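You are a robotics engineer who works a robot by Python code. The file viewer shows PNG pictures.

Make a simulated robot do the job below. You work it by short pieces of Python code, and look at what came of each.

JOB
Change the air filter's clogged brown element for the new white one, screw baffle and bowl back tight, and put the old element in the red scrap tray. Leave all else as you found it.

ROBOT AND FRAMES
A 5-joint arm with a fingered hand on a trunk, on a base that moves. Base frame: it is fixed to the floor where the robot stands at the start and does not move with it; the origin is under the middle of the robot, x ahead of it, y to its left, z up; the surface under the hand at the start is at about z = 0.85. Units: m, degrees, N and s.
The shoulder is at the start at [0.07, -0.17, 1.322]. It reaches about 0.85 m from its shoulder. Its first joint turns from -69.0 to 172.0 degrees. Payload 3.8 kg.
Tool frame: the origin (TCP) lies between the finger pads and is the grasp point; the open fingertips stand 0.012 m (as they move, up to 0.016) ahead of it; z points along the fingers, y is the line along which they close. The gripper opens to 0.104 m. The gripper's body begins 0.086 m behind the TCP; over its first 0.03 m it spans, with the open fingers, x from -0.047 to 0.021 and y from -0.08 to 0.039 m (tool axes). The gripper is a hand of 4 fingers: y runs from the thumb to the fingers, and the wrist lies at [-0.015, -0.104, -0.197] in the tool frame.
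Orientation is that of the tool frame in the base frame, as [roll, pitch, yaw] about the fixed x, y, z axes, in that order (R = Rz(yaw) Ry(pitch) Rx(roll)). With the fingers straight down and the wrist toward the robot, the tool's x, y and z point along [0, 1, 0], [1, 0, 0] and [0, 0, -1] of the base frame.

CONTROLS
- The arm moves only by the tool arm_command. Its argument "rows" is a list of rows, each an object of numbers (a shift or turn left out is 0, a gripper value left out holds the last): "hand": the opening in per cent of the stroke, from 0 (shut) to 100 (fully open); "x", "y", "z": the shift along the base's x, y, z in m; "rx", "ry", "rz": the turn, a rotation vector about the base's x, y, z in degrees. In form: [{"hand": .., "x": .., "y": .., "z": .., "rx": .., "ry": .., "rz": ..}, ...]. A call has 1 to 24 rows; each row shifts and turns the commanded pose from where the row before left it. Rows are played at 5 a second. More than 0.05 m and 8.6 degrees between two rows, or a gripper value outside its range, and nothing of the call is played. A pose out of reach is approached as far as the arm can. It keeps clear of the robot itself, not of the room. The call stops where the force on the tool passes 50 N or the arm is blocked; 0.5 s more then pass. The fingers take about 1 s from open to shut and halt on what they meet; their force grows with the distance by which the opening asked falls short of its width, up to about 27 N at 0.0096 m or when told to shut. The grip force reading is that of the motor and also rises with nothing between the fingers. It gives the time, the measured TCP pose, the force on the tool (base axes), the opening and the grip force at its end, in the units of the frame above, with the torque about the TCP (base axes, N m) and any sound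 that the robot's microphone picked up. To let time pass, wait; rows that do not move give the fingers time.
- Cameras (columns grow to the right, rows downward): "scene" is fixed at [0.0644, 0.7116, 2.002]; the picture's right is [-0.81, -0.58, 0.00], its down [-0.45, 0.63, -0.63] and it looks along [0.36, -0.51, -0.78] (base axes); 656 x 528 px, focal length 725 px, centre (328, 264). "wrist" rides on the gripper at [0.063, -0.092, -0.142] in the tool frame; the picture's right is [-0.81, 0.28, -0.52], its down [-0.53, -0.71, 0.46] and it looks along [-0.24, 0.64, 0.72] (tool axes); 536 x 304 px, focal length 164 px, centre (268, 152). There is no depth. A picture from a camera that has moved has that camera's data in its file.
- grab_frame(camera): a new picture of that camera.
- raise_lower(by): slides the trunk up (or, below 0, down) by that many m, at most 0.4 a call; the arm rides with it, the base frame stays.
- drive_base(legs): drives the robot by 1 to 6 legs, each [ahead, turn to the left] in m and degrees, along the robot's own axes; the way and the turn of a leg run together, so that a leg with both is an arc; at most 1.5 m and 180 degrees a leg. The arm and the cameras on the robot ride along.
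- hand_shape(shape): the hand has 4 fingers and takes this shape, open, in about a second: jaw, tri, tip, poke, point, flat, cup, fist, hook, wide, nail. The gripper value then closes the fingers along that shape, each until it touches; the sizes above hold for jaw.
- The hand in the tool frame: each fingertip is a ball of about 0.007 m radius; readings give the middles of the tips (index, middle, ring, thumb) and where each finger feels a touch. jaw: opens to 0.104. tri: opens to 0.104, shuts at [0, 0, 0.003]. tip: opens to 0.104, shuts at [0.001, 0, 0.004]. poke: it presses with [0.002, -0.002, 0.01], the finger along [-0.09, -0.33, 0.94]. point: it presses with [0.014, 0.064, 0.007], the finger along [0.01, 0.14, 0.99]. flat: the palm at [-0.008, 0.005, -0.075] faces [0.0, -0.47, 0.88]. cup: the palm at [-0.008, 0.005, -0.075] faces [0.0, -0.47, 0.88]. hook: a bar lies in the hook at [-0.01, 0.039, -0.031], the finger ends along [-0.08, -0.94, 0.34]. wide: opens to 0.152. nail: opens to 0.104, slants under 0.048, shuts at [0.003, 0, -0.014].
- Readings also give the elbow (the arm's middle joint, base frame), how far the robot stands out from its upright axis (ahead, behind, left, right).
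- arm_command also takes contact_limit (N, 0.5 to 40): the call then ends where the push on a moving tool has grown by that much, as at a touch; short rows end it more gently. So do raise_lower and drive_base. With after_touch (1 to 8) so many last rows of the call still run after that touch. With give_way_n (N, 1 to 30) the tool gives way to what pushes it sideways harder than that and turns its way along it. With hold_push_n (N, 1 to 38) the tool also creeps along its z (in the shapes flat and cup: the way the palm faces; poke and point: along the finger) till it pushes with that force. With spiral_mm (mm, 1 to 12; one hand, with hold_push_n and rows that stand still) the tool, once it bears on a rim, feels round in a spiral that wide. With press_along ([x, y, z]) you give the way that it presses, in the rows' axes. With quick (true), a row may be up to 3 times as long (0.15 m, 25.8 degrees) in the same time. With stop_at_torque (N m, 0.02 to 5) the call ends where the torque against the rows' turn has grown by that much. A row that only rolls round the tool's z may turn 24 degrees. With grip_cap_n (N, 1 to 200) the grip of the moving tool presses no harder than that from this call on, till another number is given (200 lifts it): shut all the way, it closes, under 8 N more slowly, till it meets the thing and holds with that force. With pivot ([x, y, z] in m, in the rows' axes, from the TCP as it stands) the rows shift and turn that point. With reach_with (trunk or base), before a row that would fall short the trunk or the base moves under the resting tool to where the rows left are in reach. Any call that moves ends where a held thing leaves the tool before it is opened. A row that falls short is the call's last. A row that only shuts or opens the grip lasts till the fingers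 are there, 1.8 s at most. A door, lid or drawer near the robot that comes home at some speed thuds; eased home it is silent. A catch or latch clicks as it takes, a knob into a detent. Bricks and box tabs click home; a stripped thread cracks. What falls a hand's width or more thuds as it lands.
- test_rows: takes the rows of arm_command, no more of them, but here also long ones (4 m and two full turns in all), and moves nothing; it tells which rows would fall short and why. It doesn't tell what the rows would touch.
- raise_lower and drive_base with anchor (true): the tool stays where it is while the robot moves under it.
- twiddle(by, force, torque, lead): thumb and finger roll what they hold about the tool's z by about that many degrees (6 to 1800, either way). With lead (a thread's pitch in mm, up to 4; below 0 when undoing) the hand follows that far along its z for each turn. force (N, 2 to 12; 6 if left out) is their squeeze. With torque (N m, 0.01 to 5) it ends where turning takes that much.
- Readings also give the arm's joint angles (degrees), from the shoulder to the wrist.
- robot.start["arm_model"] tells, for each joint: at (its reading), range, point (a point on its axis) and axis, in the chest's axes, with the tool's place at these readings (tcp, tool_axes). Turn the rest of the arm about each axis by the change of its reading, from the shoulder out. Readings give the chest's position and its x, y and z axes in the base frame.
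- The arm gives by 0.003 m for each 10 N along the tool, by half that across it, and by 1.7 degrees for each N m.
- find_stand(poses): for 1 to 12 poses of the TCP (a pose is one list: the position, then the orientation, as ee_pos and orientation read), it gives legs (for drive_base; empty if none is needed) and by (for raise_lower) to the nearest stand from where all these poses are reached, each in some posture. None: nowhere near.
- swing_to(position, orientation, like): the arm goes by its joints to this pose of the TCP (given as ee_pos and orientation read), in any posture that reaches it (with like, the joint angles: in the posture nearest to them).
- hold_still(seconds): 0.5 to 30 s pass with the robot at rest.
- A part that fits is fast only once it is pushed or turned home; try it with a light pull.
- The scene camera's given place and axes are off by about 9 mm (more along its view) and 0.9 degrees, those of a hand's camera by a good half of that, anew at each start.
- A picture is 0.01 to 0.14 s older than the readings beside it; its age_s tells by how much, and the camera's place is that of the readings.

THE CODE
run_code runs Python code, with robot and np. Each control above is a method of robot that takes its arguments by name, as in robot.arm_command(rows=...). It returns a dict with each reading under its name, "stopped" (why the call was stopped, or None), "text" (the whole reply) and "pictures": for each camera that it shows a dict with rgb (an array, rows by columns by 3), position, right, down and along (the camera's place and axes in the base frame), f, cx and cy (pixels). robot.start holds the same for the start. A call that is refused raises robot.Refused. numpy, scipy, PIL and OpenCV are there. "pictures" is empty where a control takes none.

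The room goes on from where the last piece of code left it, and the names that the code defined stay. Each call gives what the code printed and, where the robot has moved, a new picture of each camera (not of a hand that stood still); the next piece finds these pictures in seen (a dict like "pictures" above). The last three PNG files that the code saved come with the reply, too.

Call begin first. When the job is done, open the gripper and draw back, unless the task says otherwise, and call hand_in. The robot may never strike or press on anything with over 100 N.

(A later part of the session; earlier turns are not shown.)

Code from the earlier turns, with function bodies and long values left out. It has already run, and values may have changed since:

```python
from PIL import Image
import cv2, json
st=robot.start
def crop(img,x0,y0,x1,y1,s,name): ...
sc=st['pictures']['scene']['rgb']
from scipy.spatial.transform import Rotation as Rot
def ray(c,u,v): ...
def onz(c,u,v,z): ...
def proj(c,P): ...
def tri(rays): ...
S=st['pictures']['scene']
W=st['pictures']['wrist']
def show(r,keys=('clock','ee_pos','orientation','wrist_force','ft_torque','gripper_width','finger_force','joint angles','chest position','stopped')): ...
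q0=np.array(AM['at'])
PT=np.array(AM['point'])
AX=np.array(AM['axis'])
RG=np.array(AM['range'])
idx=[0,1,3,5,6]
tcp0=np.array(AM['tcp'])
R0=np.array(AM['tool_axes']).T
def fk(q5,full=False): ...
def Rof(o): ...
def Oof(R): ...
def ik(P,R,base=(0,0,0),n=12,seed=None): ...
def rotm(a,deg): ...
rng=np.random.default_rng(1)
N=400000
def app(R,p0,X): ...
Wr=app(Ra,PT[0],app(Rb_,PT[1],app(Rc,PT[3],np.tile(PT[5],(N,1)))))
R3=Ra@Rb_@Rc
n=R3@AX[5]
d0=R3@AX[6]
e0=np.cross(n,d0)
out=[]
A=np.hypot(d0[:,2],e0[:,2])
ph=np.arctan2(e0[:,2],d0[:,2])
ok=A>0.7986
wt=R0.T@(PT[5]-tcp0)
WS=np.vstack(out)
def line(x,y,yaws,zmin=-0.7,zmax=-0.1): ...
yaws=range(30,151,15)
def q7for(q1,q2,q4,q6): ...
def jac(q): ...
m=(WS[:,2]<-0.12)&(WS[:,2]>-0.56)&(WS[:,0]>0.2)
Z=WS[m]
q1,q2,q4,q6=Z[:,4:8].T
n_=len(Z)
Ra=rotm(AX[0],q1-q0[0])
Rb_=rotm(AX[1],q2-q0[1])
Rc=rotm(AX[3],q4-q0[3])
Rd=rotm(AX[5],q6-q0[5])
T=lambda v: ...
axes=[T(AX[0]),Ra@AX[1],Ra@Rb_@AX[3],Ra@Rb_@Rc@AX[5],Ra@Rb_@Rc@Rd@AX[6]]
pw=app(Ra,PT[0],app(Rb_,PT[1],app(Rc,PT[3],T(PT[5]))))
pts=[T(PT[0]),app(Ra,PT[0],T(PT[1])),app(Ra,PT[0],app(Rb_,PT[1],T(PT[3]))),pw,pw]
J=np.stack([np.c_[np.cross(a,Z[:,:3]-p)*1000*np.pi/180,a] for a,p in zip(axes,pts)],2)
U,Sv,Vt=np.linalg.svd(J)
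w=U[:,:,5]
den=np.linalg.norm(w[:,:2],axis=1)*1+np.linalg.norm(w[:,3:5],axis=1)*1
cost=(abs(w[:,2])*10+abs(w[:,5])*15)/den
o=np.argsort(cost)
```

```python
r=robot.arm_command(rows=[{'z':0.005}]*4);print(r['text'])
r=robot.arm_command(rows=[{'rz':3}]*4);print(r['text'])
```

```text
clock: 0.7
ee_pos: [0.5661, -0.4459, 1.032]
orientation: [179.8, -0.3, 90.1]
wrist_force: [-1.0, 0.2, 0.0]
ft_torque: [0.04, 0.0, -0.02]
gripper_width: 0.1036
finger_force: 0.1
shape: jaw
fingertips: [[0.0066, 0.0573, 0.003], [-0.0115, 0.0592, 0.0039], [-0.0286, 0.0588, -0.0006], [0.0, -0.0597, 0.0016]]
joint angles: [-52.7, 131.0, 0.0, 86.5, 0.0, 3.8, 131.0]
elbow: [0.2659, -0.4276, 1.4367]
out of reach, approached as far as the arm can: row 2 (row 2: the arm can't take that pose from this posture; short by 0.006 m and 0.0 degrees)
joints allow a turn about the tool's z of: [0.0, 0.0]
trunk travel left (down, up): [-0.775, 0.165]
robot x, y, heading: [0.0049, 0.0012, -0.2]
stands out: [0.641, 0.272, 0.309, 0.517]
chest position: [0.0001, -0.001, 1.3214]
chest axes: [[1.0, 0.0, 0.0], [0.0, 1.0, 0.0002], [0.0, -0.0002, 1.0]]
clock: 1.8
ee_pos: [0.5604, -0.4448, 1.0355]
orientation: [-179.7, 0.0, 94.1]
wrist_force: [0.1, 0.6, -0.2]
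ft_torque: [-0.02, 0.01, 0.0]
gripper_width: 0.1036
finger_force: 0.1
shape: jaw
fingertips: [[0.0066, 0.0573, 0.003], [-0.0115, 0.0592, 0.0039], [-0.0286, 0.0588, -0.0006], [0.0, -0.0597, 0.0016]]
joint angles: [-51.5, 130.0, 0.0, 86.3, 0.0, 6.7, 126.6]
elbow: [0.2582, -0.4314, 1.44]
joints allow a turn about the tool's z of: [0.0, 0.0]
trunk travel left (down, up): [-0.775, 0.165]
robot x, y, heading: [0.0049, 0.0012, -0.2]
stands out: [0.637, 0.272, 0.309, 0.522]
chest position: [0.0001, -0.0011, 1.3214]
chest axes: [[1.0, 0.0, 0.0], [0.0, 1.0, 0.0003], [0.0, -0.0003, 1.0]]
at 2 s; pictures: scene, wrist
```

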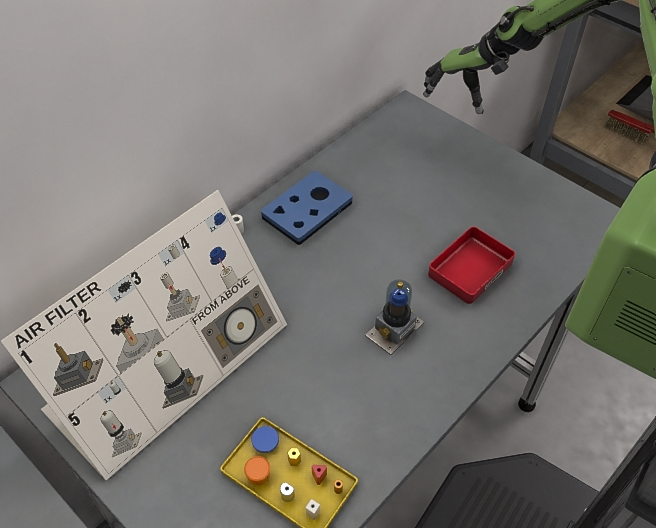

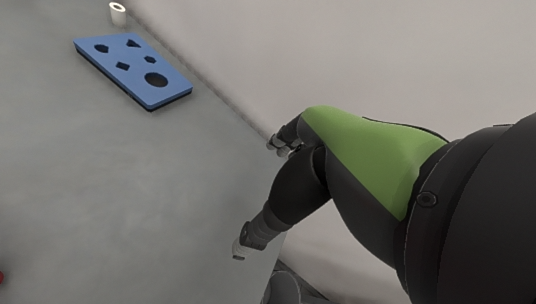

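```python
Kx=[np.array([[0,-a[2],a[1]],[a[2],0,-a[0]],[-a[1],a[0],0]]) for a in [AX[i]/np.linalg.norm(AX[i]) for i in idx]]
def fkJ(q):
    R=np.eye(3);t=np.zeros(3);ax=[];pt=[]
    for k,i in enumerate(idx):
        th=np.radians(q[k]-q0[i]);K=Kx[k]
        Ri=np.eye(3)+np.sin(th)*K+(1-np.cos(th))*K@K
        ax.append(R@AX[i]);pt.append(R@PT[i]+t)
        t=R@(PT[i]-Ri@PT[i])+t;R=R@Ri
    p=R@tcp0+t
    J=np.array([np.r_[np.cross(a,p-c)*1000*np.pi/180,a] for a,c in zip(ax,pt)]).T
    return p,R@R0,J
def rv(R): return np.degrees(Rot.from_matrix(R).as_rotvec())
def solve(q,P,R,wts=(1,1,1,3,3,3),it=30):
    q=np.array(q,float);wts=np.array(wts,float)
    for _ in range(it):
        p,r,J=fkJ(q);e=np.r_[(P-p)*1000,rv(R@r.T)]
        A=J*wts[:,None];d=np.linalg.solve(A.T@A+1e-4*np.eye(5),A.T@(e*wts))
        d*=min(1,15/max(1e-9,abs(d).max()));q=np.clip(q+d,RG[idx,0],RG[idx,1])
        if abs(d).max()<1e-3:break
    p,r,J=fkJ(q);return q,np.r_[(P-p)*1000,rv(R@r.T)]
for i in o[:600]:
    z=Z[i]
    if z[2]<-0.3: print(np.round(z,3),round(cost[i],2))
```

```text
7.83  139.405 -68.16 ] 0.34
[   0.413   -0.541   -0.44   -45.54    23.375   36.82    66.337 -111.673] 0.35
[   0.415   -0.557   -0.431  -57.712   31.008   37.252   54.659 -112.608] 0.38
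[  0.27   -0.295  -0.43   80.787 -49.872  57.842 138.617 -55.136] 0.38
[  0.275  -0.459  -0.523  51.655 -44.165  56.815 107.549 -44.028] 0.38
[  0.268  -0.284  -0.411  78.711 -49.192  57.413 143.437 -61.458] 0.39
[   0.416   -0.566   -0.418  -58.06    32.349   38.398   54.286 -113.476] 0.39
[  0.286  -0.36   -0.452  61.052 -45.945  58.717 130.221 -60.133] 0.39
[   0.414   -0.567   -0.428  -59.039   32.502   37.981   51.971 -111.791] 0.39
[   0.413   -0.566   -0.431  -70.182   38.8     37.292   41.061 -111.406] 0.39
[   0.409   -0.55    -0.457  -47.045   23.924   36.621   61.466 -108.067] 0.4
[   0.411   -0.567   -0.44   -59.402   32.296   37.542   50.091 -109.937] 0.42
[  0.287  -0.379  -0.469  55.311 -43.727  55.518 126.06  -60.595] 0.42
[   0.433   -0.537   -0.411  -85.647   49.348   34.981   29.046 -114.503] 0.42
[   0.404   -0.562   -0.469  -56.741   29.363   36.282   49.664 -105.792] 0.42
[   0.42    -0.554   -0.424  -78.576   44.158   36.296   34.19  -112.599] 0.42
[  0.284  -0.339  -0.452  67.761 -46.084  56.149 131.597 -57.499] 0.43
[   0.397   -0.543   -0.488  -40.301   18.1     35.707   64.896 -103.082] 0.44
[  0.279  -0.317  -0.434  70.087 -46.468  55.673 136.927 -61.283] 0.44
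[  0.273  -0.298  -0.422  76.864 -48.832  58.252 140.284 -59.524] 0.44
[  0.277  -0.312  -0.436  73.517 -47.52   56.308 136.703 -58.53 ] 0.45
[   0.41    -0.565   -0.446  -67.831   36.953   36.809   41.33  -109.082] 0.46
[  0.285  -0.401  -0.496  65.886 -46.606  58.677 117.103 -43.816] 0.46
[  0.287  -0.377  -0.464  59.424 -45.924  59.071 126.5   -57.393] 0.46
[   0.378   -0.482   -0.469  -26.       5.35    35.052   89.945 -109.651] 0.47
[   0.415   -0.573   -0.41   -62.787   35.488   39.      49.907 -113.999] 0.47
[   0.398   -0.556   -0.488  -46.233   22.394   35.99    57.337 -102.262] 0.47
[   0.356   -0.448   -0.452  -21.659   -0.532   34.921  102.481 -114.882] 0.48
[  0.285  -0.355  -0.464  70.716 -47.778  59.707 127.24  -50.531] 0.48
[   0.405   -0.516   -0.449  -39.67    17.572   35.653   75.228 -112.633] 0.49
[   0.399   -0.565   -0.483  -55.798   28.527   36.077   48.114 -103.08 ] 0.49
[  0.284  -0.411  -0.503  63.833 -45.99   57.896 115.015 -43.258] 0.49
[  0.28   -0.32   -0.434  72.125 -47.916  59.166 136.317 -58.724] 0.49
[  0.276  -0.305  -0.417  72.613 -47.938  58.841 140.832 -62.947] 0.49
[   0.412   -0.557   -0.446  -58.219   30.678   36.64    52.578 -110.525] 0.49
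[   0.388   -0.5     -0.472  -29.188    9.151   35.293   83.357 -107.993] 0.5
[   0.4     -0.557   -0.482  -50.544   24.968   35.906   54.694 -104.022] 0.5
[   0.405   -0.563   -0.465  -66.556   35.512   35.992   40.271 -106.254] 0.5
[   0.419   -0.559   -0.418  -69.847   38.513   37.177   44.732 -114.69 ] 0.5
[  0.269  -0.482  -0.552  39.437 -37.87   49.571 100.402 -48.018] 0.51
[   0.414   -0.57    -0.422  -58.071   32.437   38.484   52.881 -112.145] 0.51
[   0.399   -0.559   -0.484  -52.445   26.069   35.829   52.312 -103.537] 0.51
[   0.411   -0.551   -0.45   -53.317   27.377   36.402   57.433 -110.176] 0.52
[   0.353   -0.45    -0.46   -21.04    -1.45    34.928  101.818 -113.112] 0.52
[   0.414   -0.553   -0.437  -57.141   30.145   36.762   55.457 -112.421] 0.52
[   0.409   -0.547   -0.457  -50.374   25.261   36.18    59.82  -109.294] 0.52
[   0.405   -0.567   -0.462  -63.421   33.892   36.56    43.269 -106.419] 0.52
[   0.327   -0.427   -0.453  -16.009   -8.006   35.385  111.375 -114.423] 0.53
[   0.395   -0.552   -0.495  -45.041   20.926   35.588   58.498 -101.585] 0.53
[   0.453   -0.496   -0.426  -89.425   52.435   30.554   23.548 -112.898] 0.53
[   0.395   -0.529   -0.483  -37.776   15.597   35.353   70.39  -105.133] 0.53
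[  0.271  -0.296  -0.429  80.796 -49.967  58.531 138.71  -55.174] 0.53
[  0.769  -0.002  -0.315 105.28   74.117 -11.56   10.331 -47.858] 0.54
[   0.407   -0.555   -0.47   -68.672   36.349   35.114   38.615 -106.275] 0.54
[   0.426   -0.548   -0.412  -83.434   47.76    36.061   30.704 -114.017] 0.54
[   0.392   -0.542   -0.499  -36.878   15.65    35.617   66.254 -100.538] 0.54
[  0.679  -0.554  -0.31   47.334  72.099  31.446  10.637 -49.245] 0.54
[  0.269  -0.293  -0.428  81.738 -50.235  58.445 139.183 -54.992] 0.55
[   0.416   -0.569   -0.404  -77.557   44.16    38.373   36.729 -114.696] 0.55
[   0.414   -0.552   -0.439  -46.636   24.98    37.449   63.188 -110.407] 0.55
[   0.386   -0.529   -0.501  -34.138   12.491   35.163   71.155 -101.325] 0.55
[   0.414   -0.557   -0.439  -62.87    33.603   36.634   49.074 -111.719] 0.55
[  0.388  -0.812  -0.302   5.035  68.188  60.016   2.41  -48.624] 0.55
[   0.419   -0.545   -0.415  -45.694   25.319   37.997   67.741 -114.706] 0.55
[   0.362   -0.479   -0.489  -22.324    0.763   34.969   91.517 -105.361] 0.56
[   0.397   -0.564   -0.488  -50.386   25.285   36.192   52.347 -101.847] 0.56
[  0.693  -0.527  -0.322  50.195  71.338  29.036  10.568 -48.067] 0.56
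[   0.384   -0.489   -0.467  -26.591    7.026   35.298   87.727 -109.142] 0.57
[   0.403   -0.546   -0.492  -71.076   37.163   33.681   33.653 -103.074] 0.57
[   0.499   -0.423   -0.406  264.847   60.243   23.647   16.983 -114.768] 0.57
[   0.4     -0.566   -0.479  -52.738   27.1     36.463   50.983 -103.196] 0.57
[   0.35    -0.442   -0.451  -19.099   -2.525   35.172  105.127 -114.427] 0.57
[   0.402   -0.554   -0.477  -44.015   21.811   36.427   60.612 -103.853] 0.58
[  0.723   0.13   -0.306 119.043  74.702 -22.159   9.118 -48.267] 0.58
[  0.636  -0.618  -0.302  39.664  72.282  37.249   9.674 -49.758] 0.58
[  0.288  -0.382  -0.483  60.019 -44.008  54.77  122.466 -54.053] 0.59
[  0.276  -0.455  -0.537  51.14  -41.278  52.36  105.418 -43.88 ] 0.59
[   0.403   -0.546   -0.49   -70.616   36.885   33.801   34.489 -103.475] 0.59
[   0.343   -0.441   -0.459  -19.77    -3.852   34.928  105.037 -113.635] 0.59
[  0.373  -0.55   -0.536 -34.457  12.669  35.144  62.29  -92.784] 0.59
[   0.42    -0.54    -0.453  -78.91    43.655   34.185   30.604 -108.742] 0.59
[   0.336   -0.451   -0.481  -15.189   -7.154   35.558  103.171 -106.44 ] 0.6
[  0.262  -0.49   -0.556  51.528 -41.811  53.081  97.091 -35.   ] 0.6
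[   0.407   -0.554   -0.472  -68.128   35.858   34.98    39.163 -106.168] 0.6
[  0.388  -0.561  -0.511 -58.678  28.892  34.739  42.132 -98.861] 0.6
[   0.501   -0.415   -0.411  265.247   59.966   22.749   16.736 -114.188] 0.6
[  0.277  -0.457  -0.521  58.439 -45.92   59.261 106.849 -38.332] 0.6
[  0.487  -0.751  -0.322  16.24   67.049  51.079   6.084 -48.142] 0.61
[   0.414   -0.531   -0.481  -77.032   41.426   32.607   29.58  -105.094] 0.61
[  0.538  -0.716  -0.308  24.423  69.857  47.12    7.516 -49.135] 0.61
[   0.309   -0.434   -0.481   -9.606  -14.601   36.613  110.783 -104.805] 0.61
[  0.752   0.046  -0.327 110.556  72.88  -15.299   9.94  -46.61 ] 0.61
[  0.387  -0.564  -0.511 -46.434  22.015  35.696  52.685 -97.412] 0.62
[   0.412   -0.559   -0.444  -48.09    25.921   37.554   60.104 -108.87 ] 0.62
[  0.365  -0.523  -0.53  -24.371   4.559  35.211  75.854 -93.979] 0.62
[  0.385  -0.559  -0.52  -60.476  29.635  34.251  39.327 -97.557] 0.62
[   0.413   -0.57    -0.43   -55.024   30.648   38.351   54.375 -110.623] 0.62
[  0.287  -0.399  -0.493  55.891 -42.972  54.038 119.295 -53.921] 0.62
[   0.382   -0.474   -0.45   -25.029    6.009   35.374   93.32  -113.008] 0.62
[  0.27   -0.295  -0.432  79.742 -49.324  56.291 138.634 -56.02 ] 0.63
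[   0.333   -0.455   -0.491  -13.736   -8.347   35.773  101.95  -103.41 ] 0.63
[   0.418   -0.557   -0.427  -78.474   44.147   36.48    33.303 -111.66 ] 0.63
[   0.35    -0.457   -0.474  -17.645   -3.475   35.343  100.53  -108.215] 0.63
[  0.356  -0.5    -0.521 -19.334  -0.646  35.326  85.28  -96.249] 0.63
[   0.354   -0.467   -0.484  -21.458   -1.26    34.871   95.518 -107.206] 0.63
[   0.4     -0.555   -0.484  -52.964   26.025   35.551   52.826 -104.288] 0.64
at 2 s; pictures: none, as the robot has not moved
```

```python
def table(P,yaw,q,dzs=(-.04,-.02,-.01,0,.01,.02,.04),dys=(-25,-15,-8,0,8,15,25)):
    q=np.r_[q,q7for(*q)] if len(q)==4 else q
    print(P,yaw,np.round(q,1))
    for dz in dzs:
        s='%6.3f '%dz
        for dy in dys:
            qq,e=solve(q,np.array(P)+[0,0,dz],Rof([180,0,yaw+dy]),wts=(1,1,1,1,1,1))
            s+=' %4.1f/%4.1f '%(np.linalg.norm(e[:3]),np.linalg.norm(e[3:]))
        print(s)
table([0.284,-0.419,-0.503],56,[-44.152,56.169,115.281,-49.191])
table([0.287,-0.379,-0.469],58,[-43.727,55.518,126.06,-60.595])
table([0.27,-0.465,-0.534],52,[-43.117,55.063,104.566,-41.499])
table([0.754,-0.428,-0.203],65.5,[83.722,21.529,11.589,-58.809])
```

```text
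[0.284, -0.419, -0.503] 56 [-44.2  56.2 115.3 -49.2  82.1]
-0.040   0.3/ 3.3   0.2/ 2.2   0.1/ 1.4   0.0/ 0.3   0.1/ 0.9   0.2/ 2.2   0.6/ 4.3 
-0.020   0.2/ 2.1   0.1/ 1.3   0.1/ 0.7   0.0/ 0.1   0.1/ 0.6   0.2/ 1.3   0.5/ 2.5 
-0.010   0.2/ 1.5   0.1/ 0.8   0.0/ 0.4   0.0/ 0.0   0.0/ 0.3   0.1/ 0.7   0.3/ 1.4 
 0.000   0.1/ 0.8   0.0/ 0.3   0.0/ 0.1   0.0/ 0.0   0.0/ 0.0   0.0/ 0.1   0.0/ 0.0 
 0.010   0.0/ 0.1   0.0/ 0.2   0.0/ 0.2   0.0/ 0.0   0.1/ 0.5   0.2/ 1.1   0.5/ 1.8 
 0.020   0.1/ 0.5   0.1/ 0.7   0.0/ 0.5   0.0/ 0.2   0.2/ 1.2   0.6/ 2.3   1.4/ 3.8 
 0.040   0.2/ 2.0   0.2/ 1.7   0.1/ 0.8   0.2/ 1.0   0.9/ 3.4   1.8/ 5.6   9.7/ 8.3 
[0.287, -0.379, -0.469] 58 [-43.7  55.5 126.1 -60.6  81.9]
-0.040   0.4/ 4.2   0.3/ 2.9   0.2/ 1.9   0.1/ 0.7   0.0/ 0.4   0.2/ 1.4   0.5/ 2.9 
-0.020   0.3/ 2.9   0.2/ 1.8   0.1/ 1.0   0.0/ 0.3   0.0/ 0.2   0.1/ 0.5   0.2/ 0.8 
-0.010   0.3/ 2.3   0.1/ 1.2   0.1/ 0.6   0.0/ 0.1   0.0/ 0.0   0.0/ 0.1   0.2/ 0.6 
 0.000   0.2/ 1.6   0.1/ 0.6   0.0/ 0.2   0.0/ 0.0   0.0/ 0.3   0.2/ 0.9   0.7/ 2.2 
 0.010   0.1/ 0.9   0.0/ 0.0   0.0/ 0.3   0.0/ 0.1   0.1/ 0.8   0.5/ 2.0   1.4/ 4.1 
 0.020   0.0/ 0.1   0.1/ 0.6   0.1/ 0.7   0.0/ 0.1   0.3/ 1.5   0.9/ 3.3   2.2/ 6.2 
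 0.040   0.2/ 1.4   0.2/ 1.9   0.2/ 1.4   0.1/ 0.7   3.6/ 3.6   9.8/ 5.5  13.5/ 7.9 
[0.27, -0.465, -0.534] 52 [-43.1  55.1 104.6 -41.5  84. ]
-0.040   0.2/ 2.4   0.1/ 1.7   0.1/ 1.1   0.0/ 0.2   0.1/ 0.9   0.2/ 2.2   0.6/ 4.6 
-0.020   0.1/ 1.3   0.1/ 1.0   0.1/ 0.6   0.0/ 0.2   0.1/ 0.5   0.2/ 1.3   0.5/ 3.0 
-0.010   0.1/ 0.7   0.0/ 0.5   0.0/ 0.4   0.0/ 0.2   0.0/ 0.2   0.1/ 0.8   0.4/ 2.0 
 0.000   0.0/ 0.1   0.0/ 0.1   0.0/ 0.2   0.0/ 0.2   0.0/ 0.2   0.0/ 0.1   0.2/ 0.9 
 0.010   0.1/ 0.5   0.0/ 0.3   0.0/ 0.0   0.0/ 0.4   0.1/ 0.7   0.1/ 0.8   0.1/ 0.5 
 0.020   0.1/ 1.2   0.1/ 0.7   0.0/ 0.2   0.1/ 0.6   0.2/ 1.3   0.4/ 1.9   0.6/ 2.2 
 0.040   0.3/ 2.5   0.1/ 1.4   0.0/ 0.2   0.2/ 1.5   0.7/ 3.3   1.4/ 4.9   2.8/ 6.8 
[0.754, -0.428, -0.203] 65.5 [ 83.7  21.5  11.6 -58.8   3.8]
-0.040   3.2/11.8   0.9/ 6.6   0.5/ 3.0   0.2/ 0.8  1081.7/125.3  1100.9/118.3  1101.9/115.0 
-0.020   1.6/12.0   0.9/ 6.7   0.5/ 3.1   0.1/ 0.3  1002.6/135.7  1085.7/118.8  1087.2/115.3 
-0.010   1.5/12.1   0.9/ 6.8   0.5/ 3.2   0.1/ 0.2  962.1/140.6  1008.2/131.0  1079.8/115.4 
 0.000   1.5/12.2   0.9/ 6.9   0.5/ 3.3   0.0/ 0.1  950.9/141.6  967.9/135.8  1072.6/115.6 
 0.010   1.5/12.4   0.9/ 7.1   0.5/ 3.4   0.0/ 0.2  1005.6/144.0  930.0/140.0  1020.5/123.7 
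 0.020   1.5/12.5   0.9/ 7.2   0.5/ 3.6   0.1/ 0.3  90.6/12.7  762.4/158.8  985.0/128.1 
 0.040   1.6/13.0   1.0/ 7.6   0.6/ 4.0   0.2/ 0.6  36.1/ 6.7  502.6/175.7  708.1/159.5
at 2 s; pictures: none, as the robot has not moved
```

```python
last=r
def q5(r): return np.array(r['joint angles'])[idx]
def chest(r): return np.array(r['chest position']),np.array(r['chest axes']).T
def wfk(q,r=None):
    c,Rc=chest(r or last);p,R,_=fkJ(q);return c+Rc@p,Rc@R
def q7(q): 
    z=np.zeros(7);z[idx]=q;return z.tolist()
def brief(r):
    global last;last=r
    t=[l for l in r['text'].split('\n') if not l.startswith(('shape','elbow','robot x','stands out','chest axes','trunk travel','fingertips','joints allow'))]
    print(' | '.join(t))
brief(robot.raise_lower(by=0.16))
p,R=wfk(q5(last));print(p,Oof(R))
# high pose in the working family
for dz in (0.06,0.1,0.14):
  for yaw in (45,50,55,60):
    qq,e=solve([-44,56,118,-52,82],np.array([0.33,-0.405,-0.492+dz]),Rof([180,0,yaw]))
    print(dz,yaw,np.round(qq,1),np.round(e,1))
```

```text
clock: 4.2 | ee_pos: [0.5601, -0.4455, 1.1952] | orientation: [-179.8, 0.5, 94.2] | wrist_force: [0.1, -0.2, -0.6] | ft_torque: [0.02, 0.0, -0.03] | gripper_width: 0.1036 | finger_force: 0.0 | joint angles: [-51.6, 130.1, 0.0, 86.4, 0.0, 6.4, 126.3] | chest position: [-0.0001, 0.0001, 1.4827]
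[ 0.56   -0.4442  1.1959] [-179.6465    0.5517   94.3535]
0.06 45 [-34.   53.7 126.9 -73.6  84.3] [ 1.9 -3.   3.3  3.9  3.3  0.5]
0.06 50 [-39.6  60.9 126.7 -65.8  89.5] [ 4.  -1.3  2.3  2.9  4.5 -0.2]
0.06 55 [-66.  110.1 125.1 -56.6 141.1] [-10.9   0.5  -8.5  -0.2   0.2   0.4]
0.06 60 [-59.9  97.3 124.4 -51.  122.7] [ 1.3  1.9 -3.5 -1.  -0.7 -0.3]
0.1 45 [-59.1  97.9 132.1 -65.7 135. ] [ 0.9 -9.   7.6 -0.5  5.4 -2.7]
0.1 50 [-64.1 108.  131.8 -65.9 142. ] [ -3.5 -14.7  10.2   0.8   3.2  -1. ]
0.1 55 [-61.2 103.7 131.3 -62.8 133. ] [ -4.2 -15.1  10.6   1.1   2.1  -0.3]
0.1 60 [-53.   88.7 130.7 -59.4 112.2] [ -3.8 -14.5  11.6   1.6   3.   -0.3]
0.14 45 [-60.2 105.2 138.4 -73.6 142. ] [ -4.7 -32.7  20.9   0.8   7.4  -3. ]
0.14 50 [-53.2  93.8 138.  -71.  124.8] [ -8.  -30.3  17.8   1.7   7.2  -2.3]
0.14 55 [-51.9  92.  137.6 -68.9 118.7] [ -9.7 -32.8  19.4   2.4   6.2  -1.4]
0.14 60 [-50.4  89.1 137.2 -67.1 111.4] [-10.  -34.5  22.    3.3   5.4  -0.4]
at 4 s; pictures: scene, wrist
```

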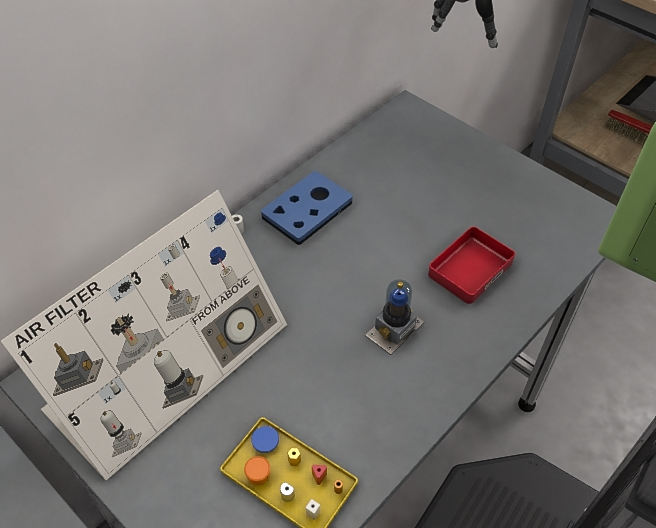

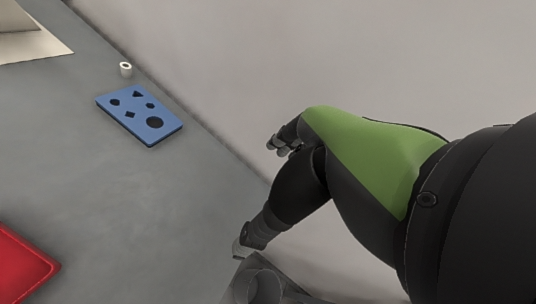

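```python
PICS={'w0':W,'w1':seen['wrist']}
def swingq(q):
    p,R=wfk(q)
    r=robot.swing_to(position=p.tolist(),orientation=Oof(R).tolist(),like=q7(q));brief(r);return r
qh=[-30,56,122,-62,82]
p,R=wfk(qh);print(p,Oof(R))
r=swingq(qh);print(r['text'])
```

```text
[ 0.3831 -0.4103  1.0621] [169.6006  -3.9029  52.2447]
clock: 7.3 | ee_pos: [0.3825, -0.4098, 1.0626] | orientation: [169.5, -3.9, 52.5] | wrist_force: [0.3, -0.9, -0.6] | ft_torque: [0.01, 0.0, -0.03] | gripper_width: 0.1036 | finger_force: 0.0 | joint angles: [-30.2, 56.3, 0.0, 122.1, 0.0, -61.8, 82.2] | chest position: [-0.0004, 0.0006, 1.4832]
clock: 7.3
ee_pos: [0.3825, -0.4098, 1.0626]
orientation: [169.5, -3.9, 52.5]
wrist_force: [0.3, -0.9, -0.6]
ft_torque: [0.01, 0.0, -0.03]
gripper_width: 0.1036
finger_force: 0.0
shape: jaw
fingertips: [[0.0066, 0.0573, 0.003], [-0.0115, 0.0592, 0.0039], [-0.0286, 0.0588, -0.0006], [0.0, -0.0597, 0.0016]]
joint angles: [-30.2, 56.3, 0.0, 122.1, 0.0, -61.8, 82.2]
elbow: [0.0013, -0.4515, 1.3054]
trunk travel left (down, up): [-0.935, 0.005]
robot x, y, heading: [0.0049, 0.0012, -0.2]
stands out: [0.445, 0.272, 0.309, 0.531]
chest position: [-0.0004, 0.0006, 1.4832]
chest axes: [[1.0, 0.0, 0.0001], [0.0, 1.0, 0.0002], [-0.0001, -0.0002, 1.0]]
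at 7 s; pictures: scene, wrist
```

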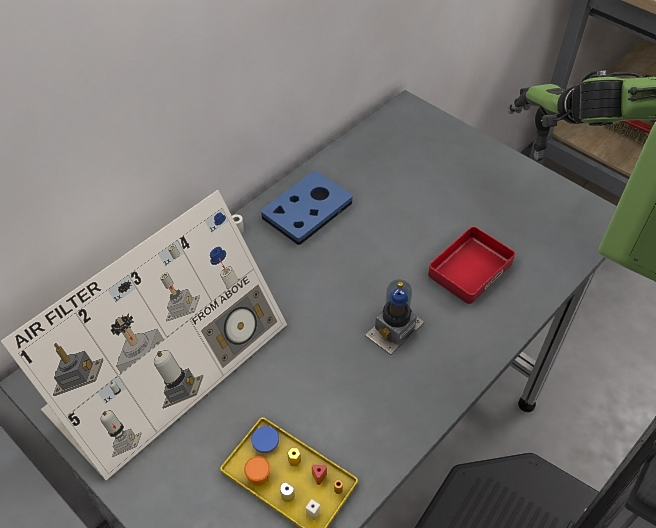

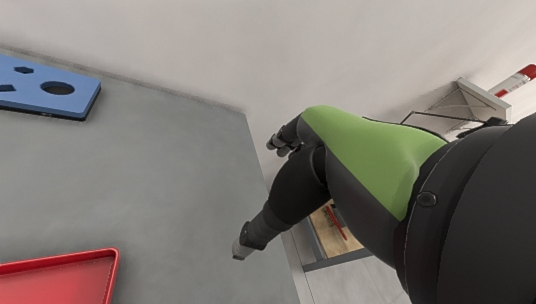

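```python
PICS['w2']=seen['wrist']
def grab(n=None,cam='wrist'):
    r=robot.grab_frame(camera=cam);c=r['pictures'][cam]
    if n:PICS[n]=c
    return c
def heading(r=None):
    c,Rc=chest(r or last);return np.degrees(np.arctan2(Rc[1,0],Rc[0,0]))
r=robot.drive_base(legs=[[-0.085,0]]);brief(r);print(r['robot x, y, heading'])
r=robot.drive_base(legs=[[0,30]]);brief(r);print(r['robot x, y, heading'],heading())
c=grab('w3');crop(c['rgb'],0,0,536,304,2,'a.png')
```

```text
clock: 9.0 | ee_pos: [0.2984, -0.4097, 1.061] | orientation: [169.7, -3.9, 52.4] | wrist_force: [0.3, 0.2, 0.1] | ft_torque: [-0.02, 0.02, 0.04] | gripper_width: 0.1039 | finger_force: 0.0 | joint angles: [-30.3, 56.3, 0.0, 122.2, 0.0, -61.8, 82.3] | chest position: [-0.0841, 0.0, 1.4825]
[-0.0883, 0.0008, 0.1]
clock: 11.0 | ee_pos: [0.4529, -0.1612, 1.0625] | orientation: [169.5, -4.1, 83.0] | wrist_force: [0.3, -0.2, -0.2] | ft_torque: [0.02, 0.02, -0.01] | gripper_width: 0.1039 | finger_force: 0.2 | joint angles: [-30.4, 56.5, 0.0, 122.3, 0.0, -61.9, 82.5] | chest position: [-0.0868, -0.0011, 1.4829]
[-0.0815, -0.0005, 30.5] 30.449858349412672
at 11 s; pictures: scene, wrist, a.png
```

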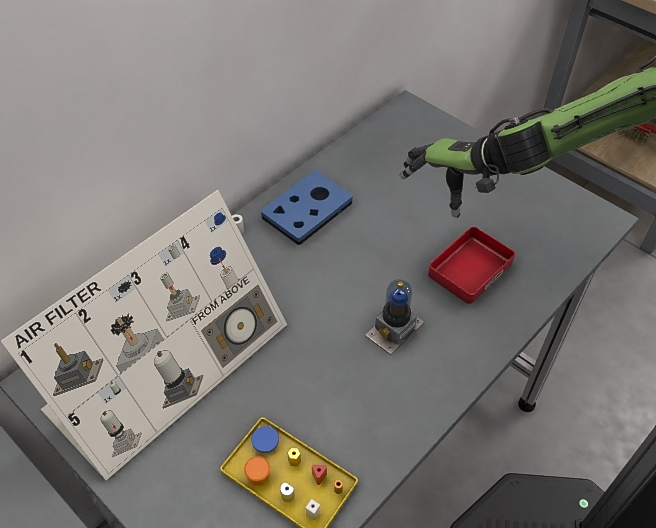

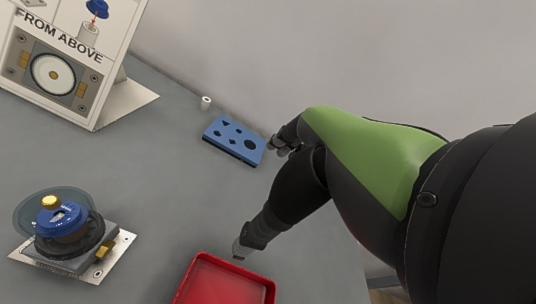

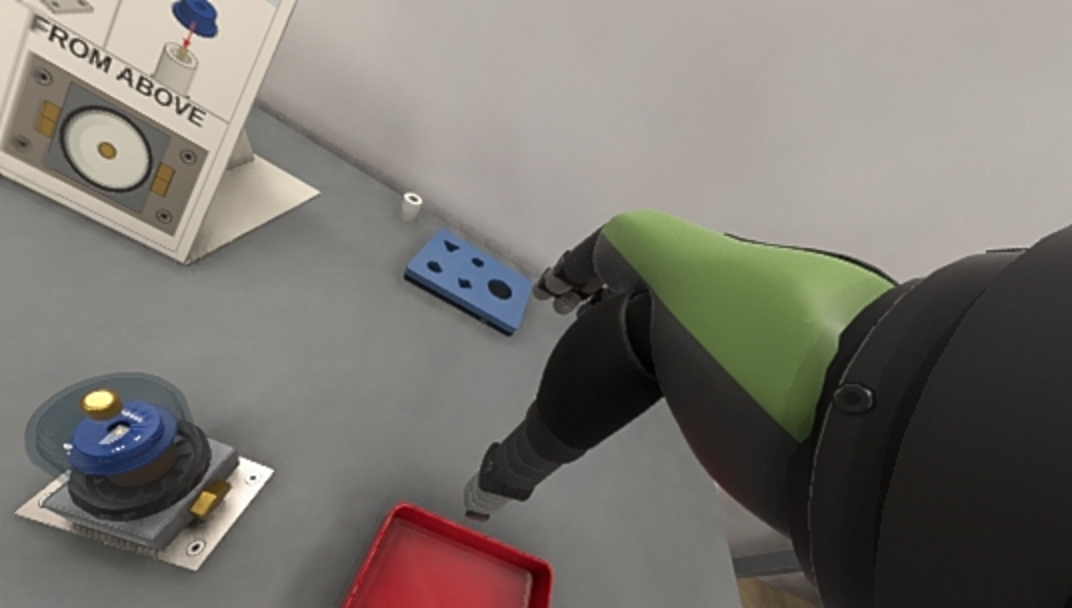

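```python
r=robot.drive_base(legs=[[0,12]]);brief(r);c=grab('w4')
r=robot.drive_base(legs=[[0,12]]);brief(r);print(r['robot x, y, heading'],heading());c=grab('w5')
def around(c,P,h,s,name=None):
    u,v=proj(c,P);x0=int(round(u))-h;y0=int(round(v))-h
    im=Image.fromarray(np.asarray(c['rgb']).astype(np.uint8)).crop((x0,y0,x0+2*h,y0+2*h)).resize((2*h*s,2*h*s),Image.BICUBIC)
    a=np.array(im)
    for k in range((x0//10+1)*10,x0+2*h,10):
        X=int((k-x0)*s);cv2.line(a,(X,0),(X,8),(255,255,0),1);cv2.putText(a,str(k),(X-12,20),0,0.38,(255,255,0),1)
    for k in range((y0//10+1)*10,y0+2*h,10):
        Y=int((k-y0)*s);cv2.line(a,(0,Y),(8,Y),(255,255,0),1);cv2.putText(a,str(k),(10,Y+4),0,0.38,(255,255,0),1)
    print(name,'origin',x0,y0,'scale',s)
    if name:Image.fromarray(a).save(name)
    return a
for n in ('w3','w4','w5'): around(PICS[n],[0.41,0.01,0.91],70,6,n+'.png')
```

```text
clock: 12.4 | ee_pos: [0.4731, -0.0468, 1.0636] | orientation: [169.6, -4.0, 94.8] | wrist_force: [0.3, -0.2, 0.3] | ft_torque: [0.06, 0.0, -0.01] | gripper_width: 0.1039 | finger_force: 0.1 | joint angles: [-30.4, 56.4, 0.0, 122.2, 0.0, -61.8, 82.4] | chest position: [-0.0865, -0.0013, 1.4829]
clock: 13.7 | ee_pos: [0.4718, 0.0725, 1.061] | orientation: [169.7, -4.0, 106.9] | wrist_force: [-0.5, 0.1, -1.1] | ft_torque: [-0.01, 0.02, -0.02] | gripper_width: 0.1039 | finger_force: 0.0 | joint angles: [-30.4, 56.3, 0.0, 122.2, 0.0, -61.8, 82.3] | chest position: [-0.0839, -0.0008, 1.4825]
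[-0.0846, -0.0014, 54.4] 54.47431044460191
w3.png origin 6 155 scale 6
w4.png origin 94 184 scale 6
w5.png origin 160 226 scale 6
at 14 s; pictures: scene, wrist, w3.png, w4.png, w5.png
```

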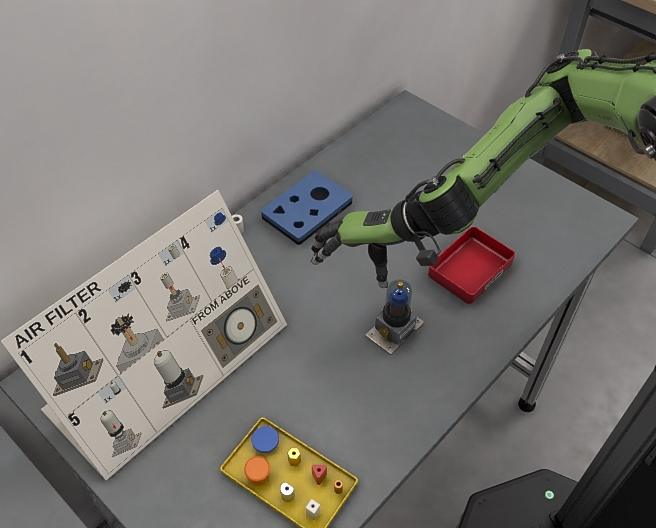

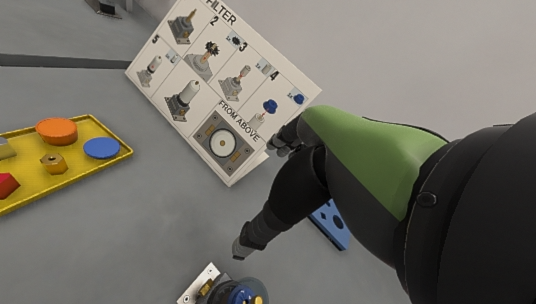

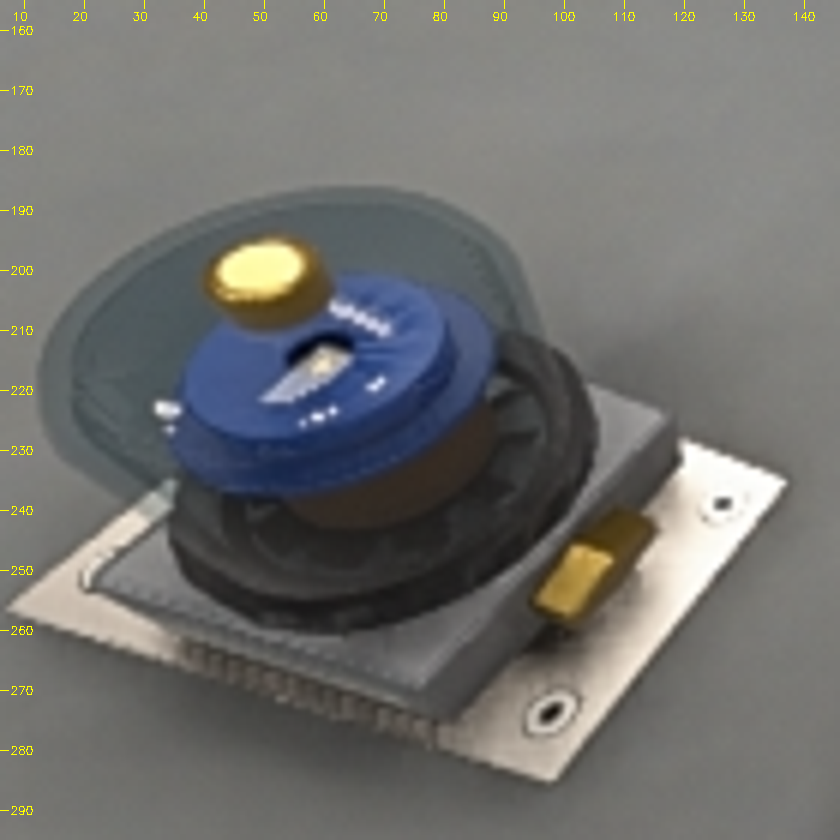

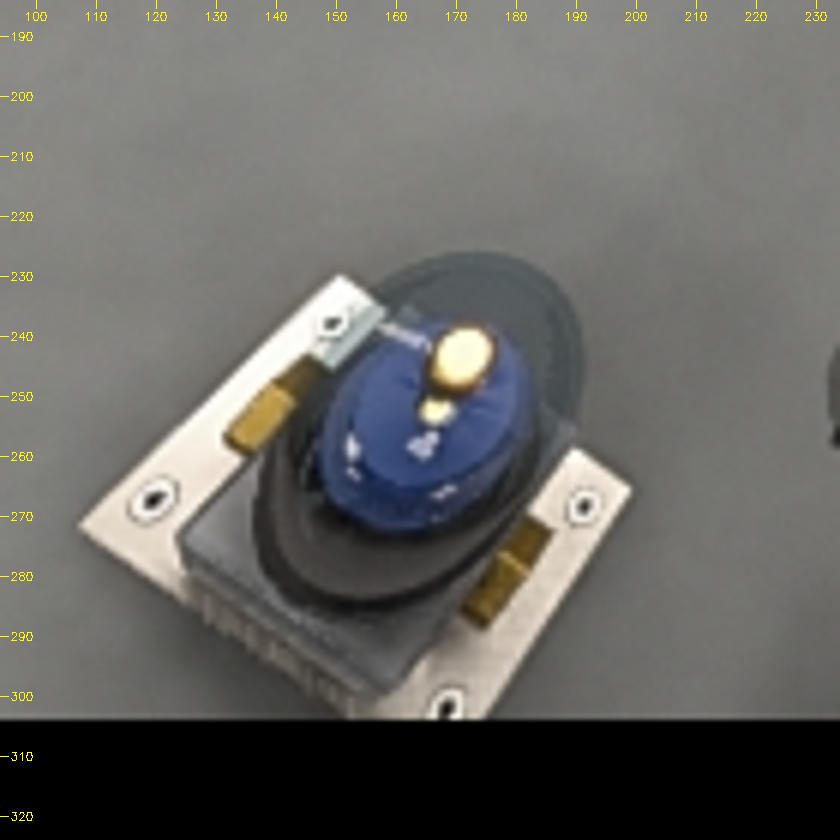

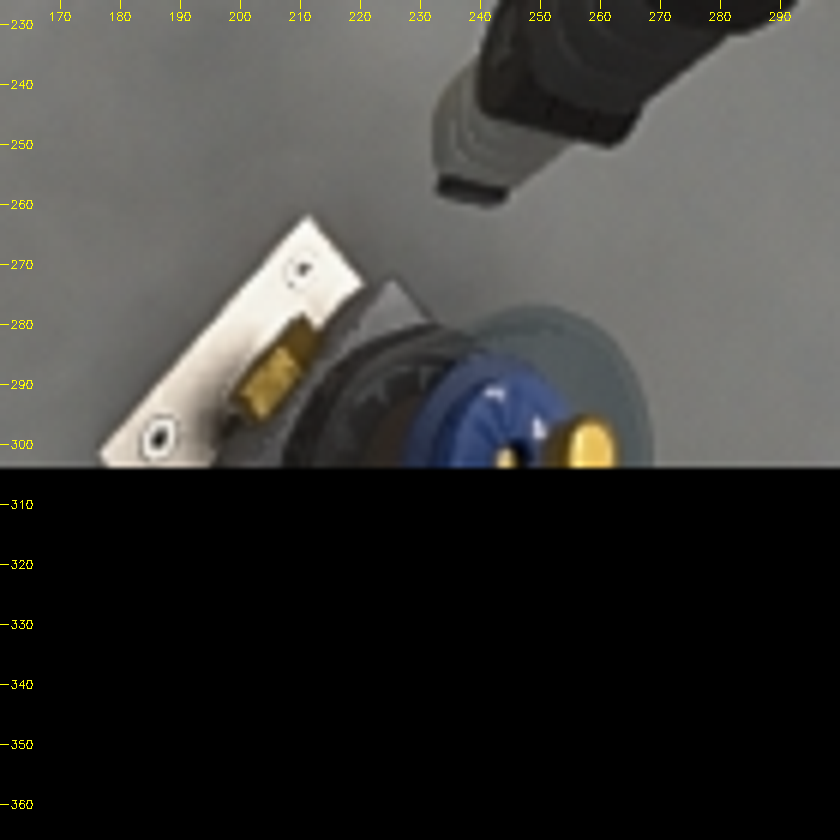

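```python
PICS['s0']=S
def px(o,s,x,y): return (o[0]+x/s,o[1]+y/s)
o3,o4,o5,os_=(6,155),(94,184),(160,226),(350,260)
OBS={
'top':{'w3':px(o3,6,260,268),'w4':px(o4,6,465,355),'w5':px(o5,6,591,452),'s0':px(os_,9,452,212)},
'A':{'w4':px(o4,6,332,323),'w5':px(o5,6,302,269),'s0':px(os_,9,198,665)},
'B':{'w4':px(o4,6,153,500),'w5':px(o5,6,159,439),'s0':px(os_,9,359,789)},
'C':{'w3':px(o3,6,551,713),'w4':px(o4,6,447,708),'s0':px(os_,9,610,549)},
'D':{'w3':px(o3,6,722,504),'w4':px(o4,6,584,506)},
'cA':{'w4':px(o4,6,340,274),'w5':px(o5,6,308,214),'s0':px(os_,9,135,672)},
'cB':{'w3':px(o3,6,5,609),'w4':px(o4,6,77,525),'w5':px(o5,6,98,454),'s0':px(os_,9,368,850)},
'cC':{'w3':px(o3,6,553,783),'s0':px(os_,9,670,555)},
'cD':{'w3':px(o3,6,788,483),'w4':px(o4,6,633,489)},
'stem':{'w3':px(o3,6,324,362),'w4':px(o4,6,435,410),'w5':px(o5,6,507,459)},
}
for k,v in OBS.items():
    rs=[ray(PICS[n],*uv) for n,uv in v.items() if n[0]=='w']
    if len(rs)>1:
        X,e=tri(rs);print(k,X,np.round(np.array(e)*1000,1), (proj(S,X)-v['s0']) if 's0' in v else '')
```

```text
top [0.4022 0.0068 0.9953] [0.1 0.1 0. ] [ 4.5015 -2.3858]
A [0.4291 0.0445 0.8614] [0.1 0.1] [ 4.0474 -2.9899]
B [0.3862 0.05   0.8623] [0.1 0.1] [ 4.0391 -3.7426]
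C [ 0.3762 -0.0301  0.8582] [0.2 0.2] [ 2.8565 -2.3266]
D [ 0.4192 -0.0356  0.8585] [0.2 0.2] 
cA [0.44   0.0515 0.8588] [0. 0.] [ 4.0927 -3.2716]
cB [0.3781 0.0593 0.8581] [0.2 0.4 0.3] [ 3.8981 -3.6477]
cD [ 0.4276 -0.0455  0.8552] [0.4 0.4] 
stem [0.402  0.007  0.9617] [0.1 0.4 0.6]
at 14 s; pictures: none, as the robot has not moved
```

```python
def tool(r=None):
    r=r or last;return np.array(r['ee_pos']),Rof(r['orientation'])
p_,R_=tool(st)
CAMp=R_.T@(W['position']-p_);CAMR=R_.T@np.c_[W['right'],W['down'],W['along']]
print(CAMp,CAMR)
def camat(p,R,cp=None,cR=None):
    cp=CAMp if cp is None else cp;cR=CAMR if cR is None else cR
    M=R@cR;return dict(position=p+R@cp,right=M[:,0],down=M[:,1],along=M[:,2],f=164.,cx=268.,cy=152.)
HP=np.array([[0,0.07,0.012],[0,-0.068,0.012],[-0.047,0.07,0.01],[0.08,-0.092,-0.13],[-0.047,-0.08,-0.086],[0.02,0.04,-0.086],[-0.015,-0.104,-0.197]])
F=np.array([0.4025,0.007])
rng=np.random.default_rng(2);C=[]
for k in range(40000):
    q=np.array([rng.uniform(-55,10),rng.uniform(30,100),rng.uniform(85,138),rng.uniform(-100,0),rng.uniform(10,150)])
    p,R=wfk(q);H=p+HP@R.T
    if H[:,2].min()<1.035 or H[:,0].max()>0.56 or p[2]>1.12 or H[:,1].max()>0.22: continue
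    c=camat(p,R)
    if (np.r_[F,0.9]-c['position'])@c['along']<0.1 or np.linalg.norm(np.r_[F,0.9]-c['position'])>0.36: continue
    uv=np.array([proj(c,[F[0]+a,F[1]+b,z]) for a,b,z in [(.04,.05,.86),(-.04,.05,.86),(.04,-.05,.86),(-.04,-.05,.86),(0,0,1.0)]])
    if uv[:,0].min()<10 or uv[:,0].max()>228 or uv[:,1].min()<10 or uv[:,1].max()>298: continue
    C.append((q,p,R))
print(len(C))
sel=[];Rs=[tool()[1]]
for k in range(6):
    d=[min(np.linalg.norm(rv(c[2]@r.T)) for r in Rs) for c in C];i=int(np.argmax(d));sel.append(C[i]);Rs.append(C[i][2]);print(np.round(C[i][0]),C[i][1],np.round(Oof(C[i][2])),round(d[i]))
```

```text
[ 0.0642 -0.0926 -0.1417] [[-0.812  -0.5305 -0.2432]
 [ 0.2742 -0.7147  0.6436]
 [-0.5153  0.4559  0.7257]]
253
[-55.  97. 116.  -5.  18.] [0.4177 0.0887 1.0632] [-170.   28. -137.] 116
[ -25.   54.  131. -100.   11.] [ 0.4572 -0.0367  1.1151] [-148.   47.  159.] 71
[-51.  91. 109. -13.  68.] [0.4735 0.0585 1.0501] [179.   9. 166.] 53
[-52.  84. 129. -58.  19.] [ 0.4624 -0.0043  1.079 ] [-145.   40. -158.] 42
[-41.  60. 131. -95.  64.] [ 0.4179 -0.0808  1.0651] [-176.   34.  109.] 40
[-47.  79. 132. -62.  76.] [0.4307 0.0356 1.0834] [177.  17. 134.] 33
at 14 s; pictures: none, as the robot has not moved
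```

```python
def pathclear(qa,qb):
    zs=[];xs=[]
    for t in np.linspace(0,1,30):
        p,R=wfk(np.array(qa)*(1-t)+np.array(qb)*t);H=p+HP@R.T;zs.append(H[:,2].min());xs.append(H[:,0].max())
    return min(zs),max(xs)
for k in (4,1,3,5,2):
    z,x=pathclear(q5(last),sel[k][0]);print(k,z,x)
    if z>1.025 and x<0.6:
        try:
            swingq(sel[k][0]);robot.hold_still(seconds=0.5);grab('c%d'%k)
        except robot.Refused as e: print('refused',e)
ims=[np.asarray(PICS[n]['rgb'])[:,:300] for n in PICS if n[0]=='c']
while len(ims)<6: ims.append(ims[0]*0)
Image.fromarray(np.vstack([np.hstack(ims[:3]),np.hstack(ims[3:6])]).astype(np.uint8)).resize((1350,912),Image.BICUBIC).save('a.png')
```

```text
4 1.0337797586154227 0.5527078669828619
clock: 15.2 | ee_pos: [0.4177, -0.0813, 1.0651] | orientation: [-176.5, 33.3, 109.3] | wrist_force: [-0.6, -0.8, -0.4] | ft_torque: [-0.04, 0.0, 0.01] | gripper_width: 0.1039 | finger_force: 0.0 | joint angles: [-41.8, 60.4, 0.0, 131.2, 0.0, -94.1, 65.4] | chest position: [-0.0846, -0.0002, 1.4833]
1 1.0524291098853629 0.5369634218657678
clock: 17.3 | ee_pos: [0.4565, -0.0365, 1.1158] | orientation: [-147.7, 47.0, 159.1] | wrist_force: [0.1, -0.3, -0.9] | ft_torque: [0.01, 0.02, 0.02] | gripper_width: 0.1039 | finger_force: 0.1 | joint angles: [-25.1, 53.7, 0.0, 131.7, 0.0, -99.8, 10.5] | chest position: [-0.0846, -0.0002, 1.4833]
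3 1.0412004628744926 0.5504860930500551
clock: 19.5 | ee_pos: [0.4615, -0.0044, 1.0792] | orientation: [-144.6, 39.9, -157.9] | wrist_force: [0.1, 0.0, -0.7] | ft_torque: [-0.01, -0.02, 0.01] | gripper_width: 0.1039 | finger_force: 0.0 | joint angles: [-51.9, 83.7, 0.0, 129.0, 0.0, -57.8, 18.9] | chest position: [-0.0846, -0.0002, 1.4833]
5 1.0414913194398756 0.5141543733081391
clock: 21.8 | ee_pos: [0.4293, 0.0361, 1.083] | orientation: [176.8, 16.5, 133.6] | wrist_force: [0.2, -0.2, -0.3] | ft_torque: [-0.02, 0.02, 0.02] | gripper_width: 0.1039 | finger_force: 0.0 | joint angles: [-47.6, 80.3, 0.0, 132.5, 0.0, -62.3, 77.5] | chest position: [-0.0847, -0.0004, 1.4833]
2 1.0375291940898859 0.5359595869474073
clock: 24.1 | ee_pos: [0.4731, 0.0576, 1.0503] | orientation: [178.7, 9.3, 166.0] | wrist_force: [-0.5, 0.3, -0.1] | ft_torque: [-0.01, 0.0, 0.01] | gripper_width: 0.1039 | finger_force: 0.2 | joint angles: [-51.1, 90.4, 0.0, 109.1, 0.0, -12.9, 67.7] | chest position: [-0.0846, -0.0002, 1.483]
at 25 s; pictures: scene, wrist, a.png
```

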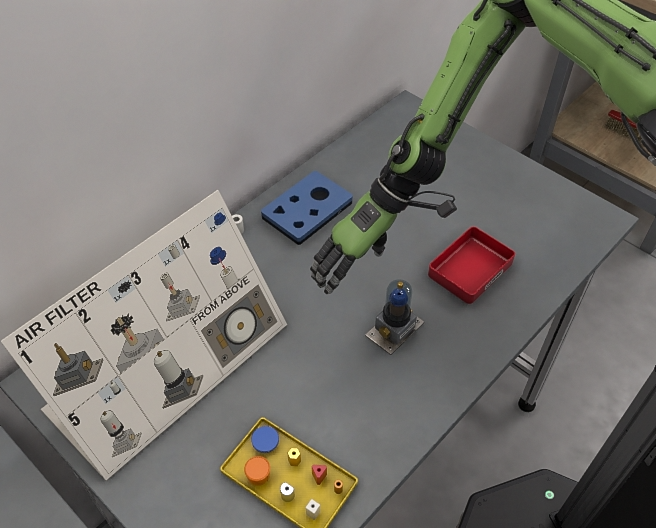

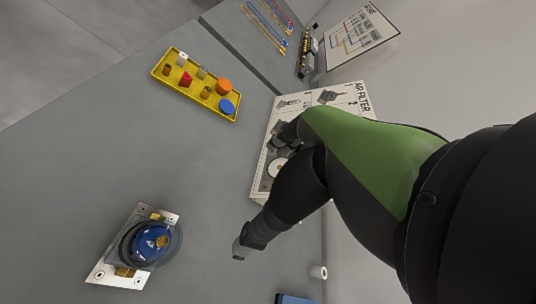

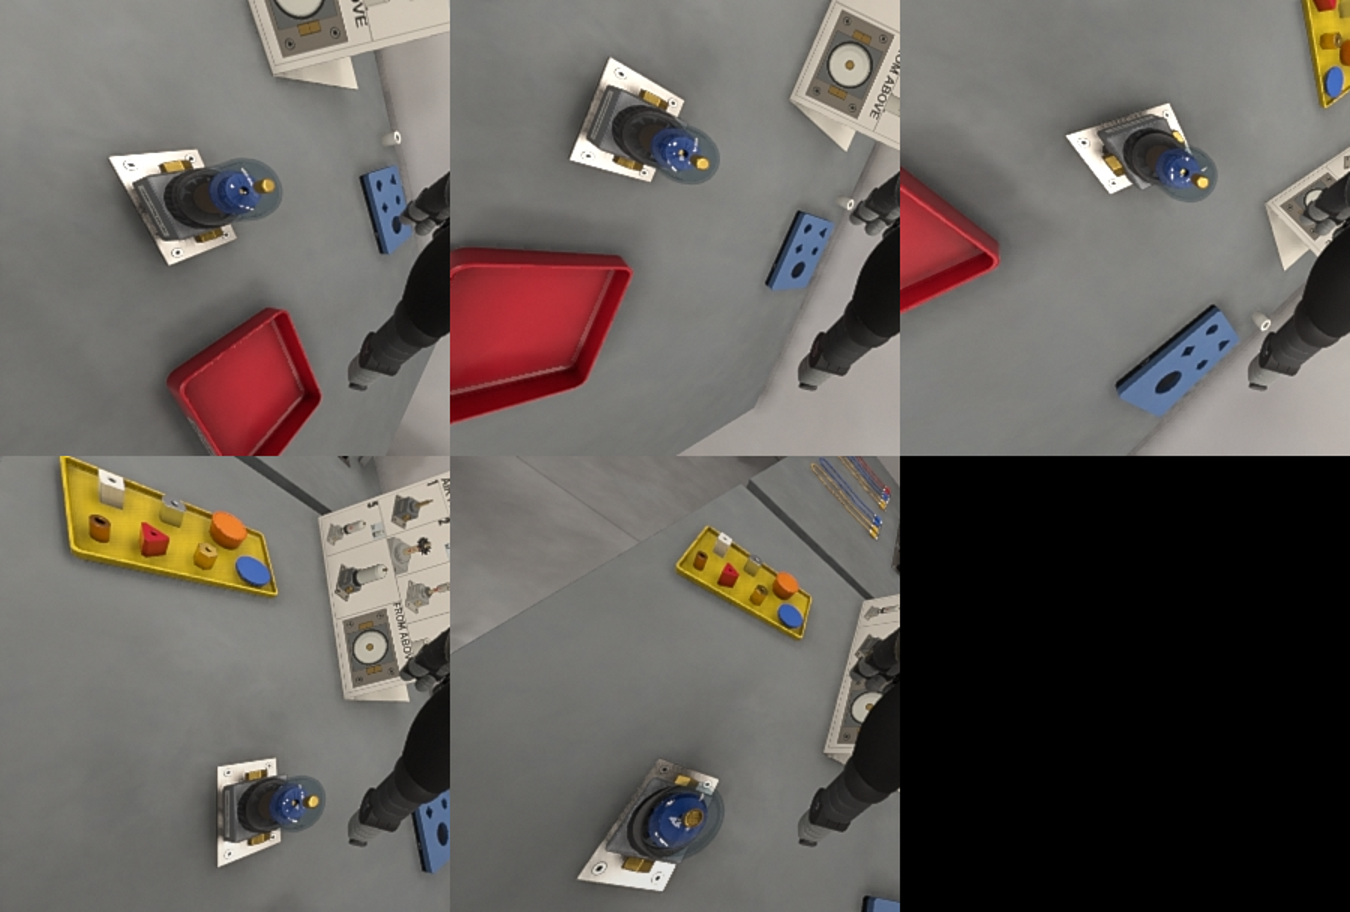

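```python
t=[around(PICS[n],[0.4025,0.007,0.92],60,6) for n in ('c4','c1','c3','c5','c2')]
Image.fromarray(np.hstack(t[:2])).save('a.png');Image.fromarray(np.hstack(t[2:4])).save('b.png')
t2=[around(PICS[n],[0.812,-0.01,0.875],20,6) for n in ('w1','w3','w4','c4','c1','c3','c2','w0','s0')]
Image.fromarray(np.hstack([t[4],np.vstack([np.hstack(t2[i:i+3]) for i in (0,3,6)])])).save('c.png')
```

```text
None origin 87 69 scale 6
None origin 85 28 scale 6
None origin 126 40 scale 6
None origin 125 166 scale 6
None origin 95 171 scale 6
None origin 107 48 scale 6
None origin 185 82 scale 6
None origin 237 112 scale 6
None origin 244 71 scale 6
None origin 248 113 scale 6
None origin 227 191 scale 6
None origin 303 246 scale 6
None origin 75 -15 scale 6
None origin 217 201 scale 6
at 25 s; pictures: a.png, b.png, c.png
```

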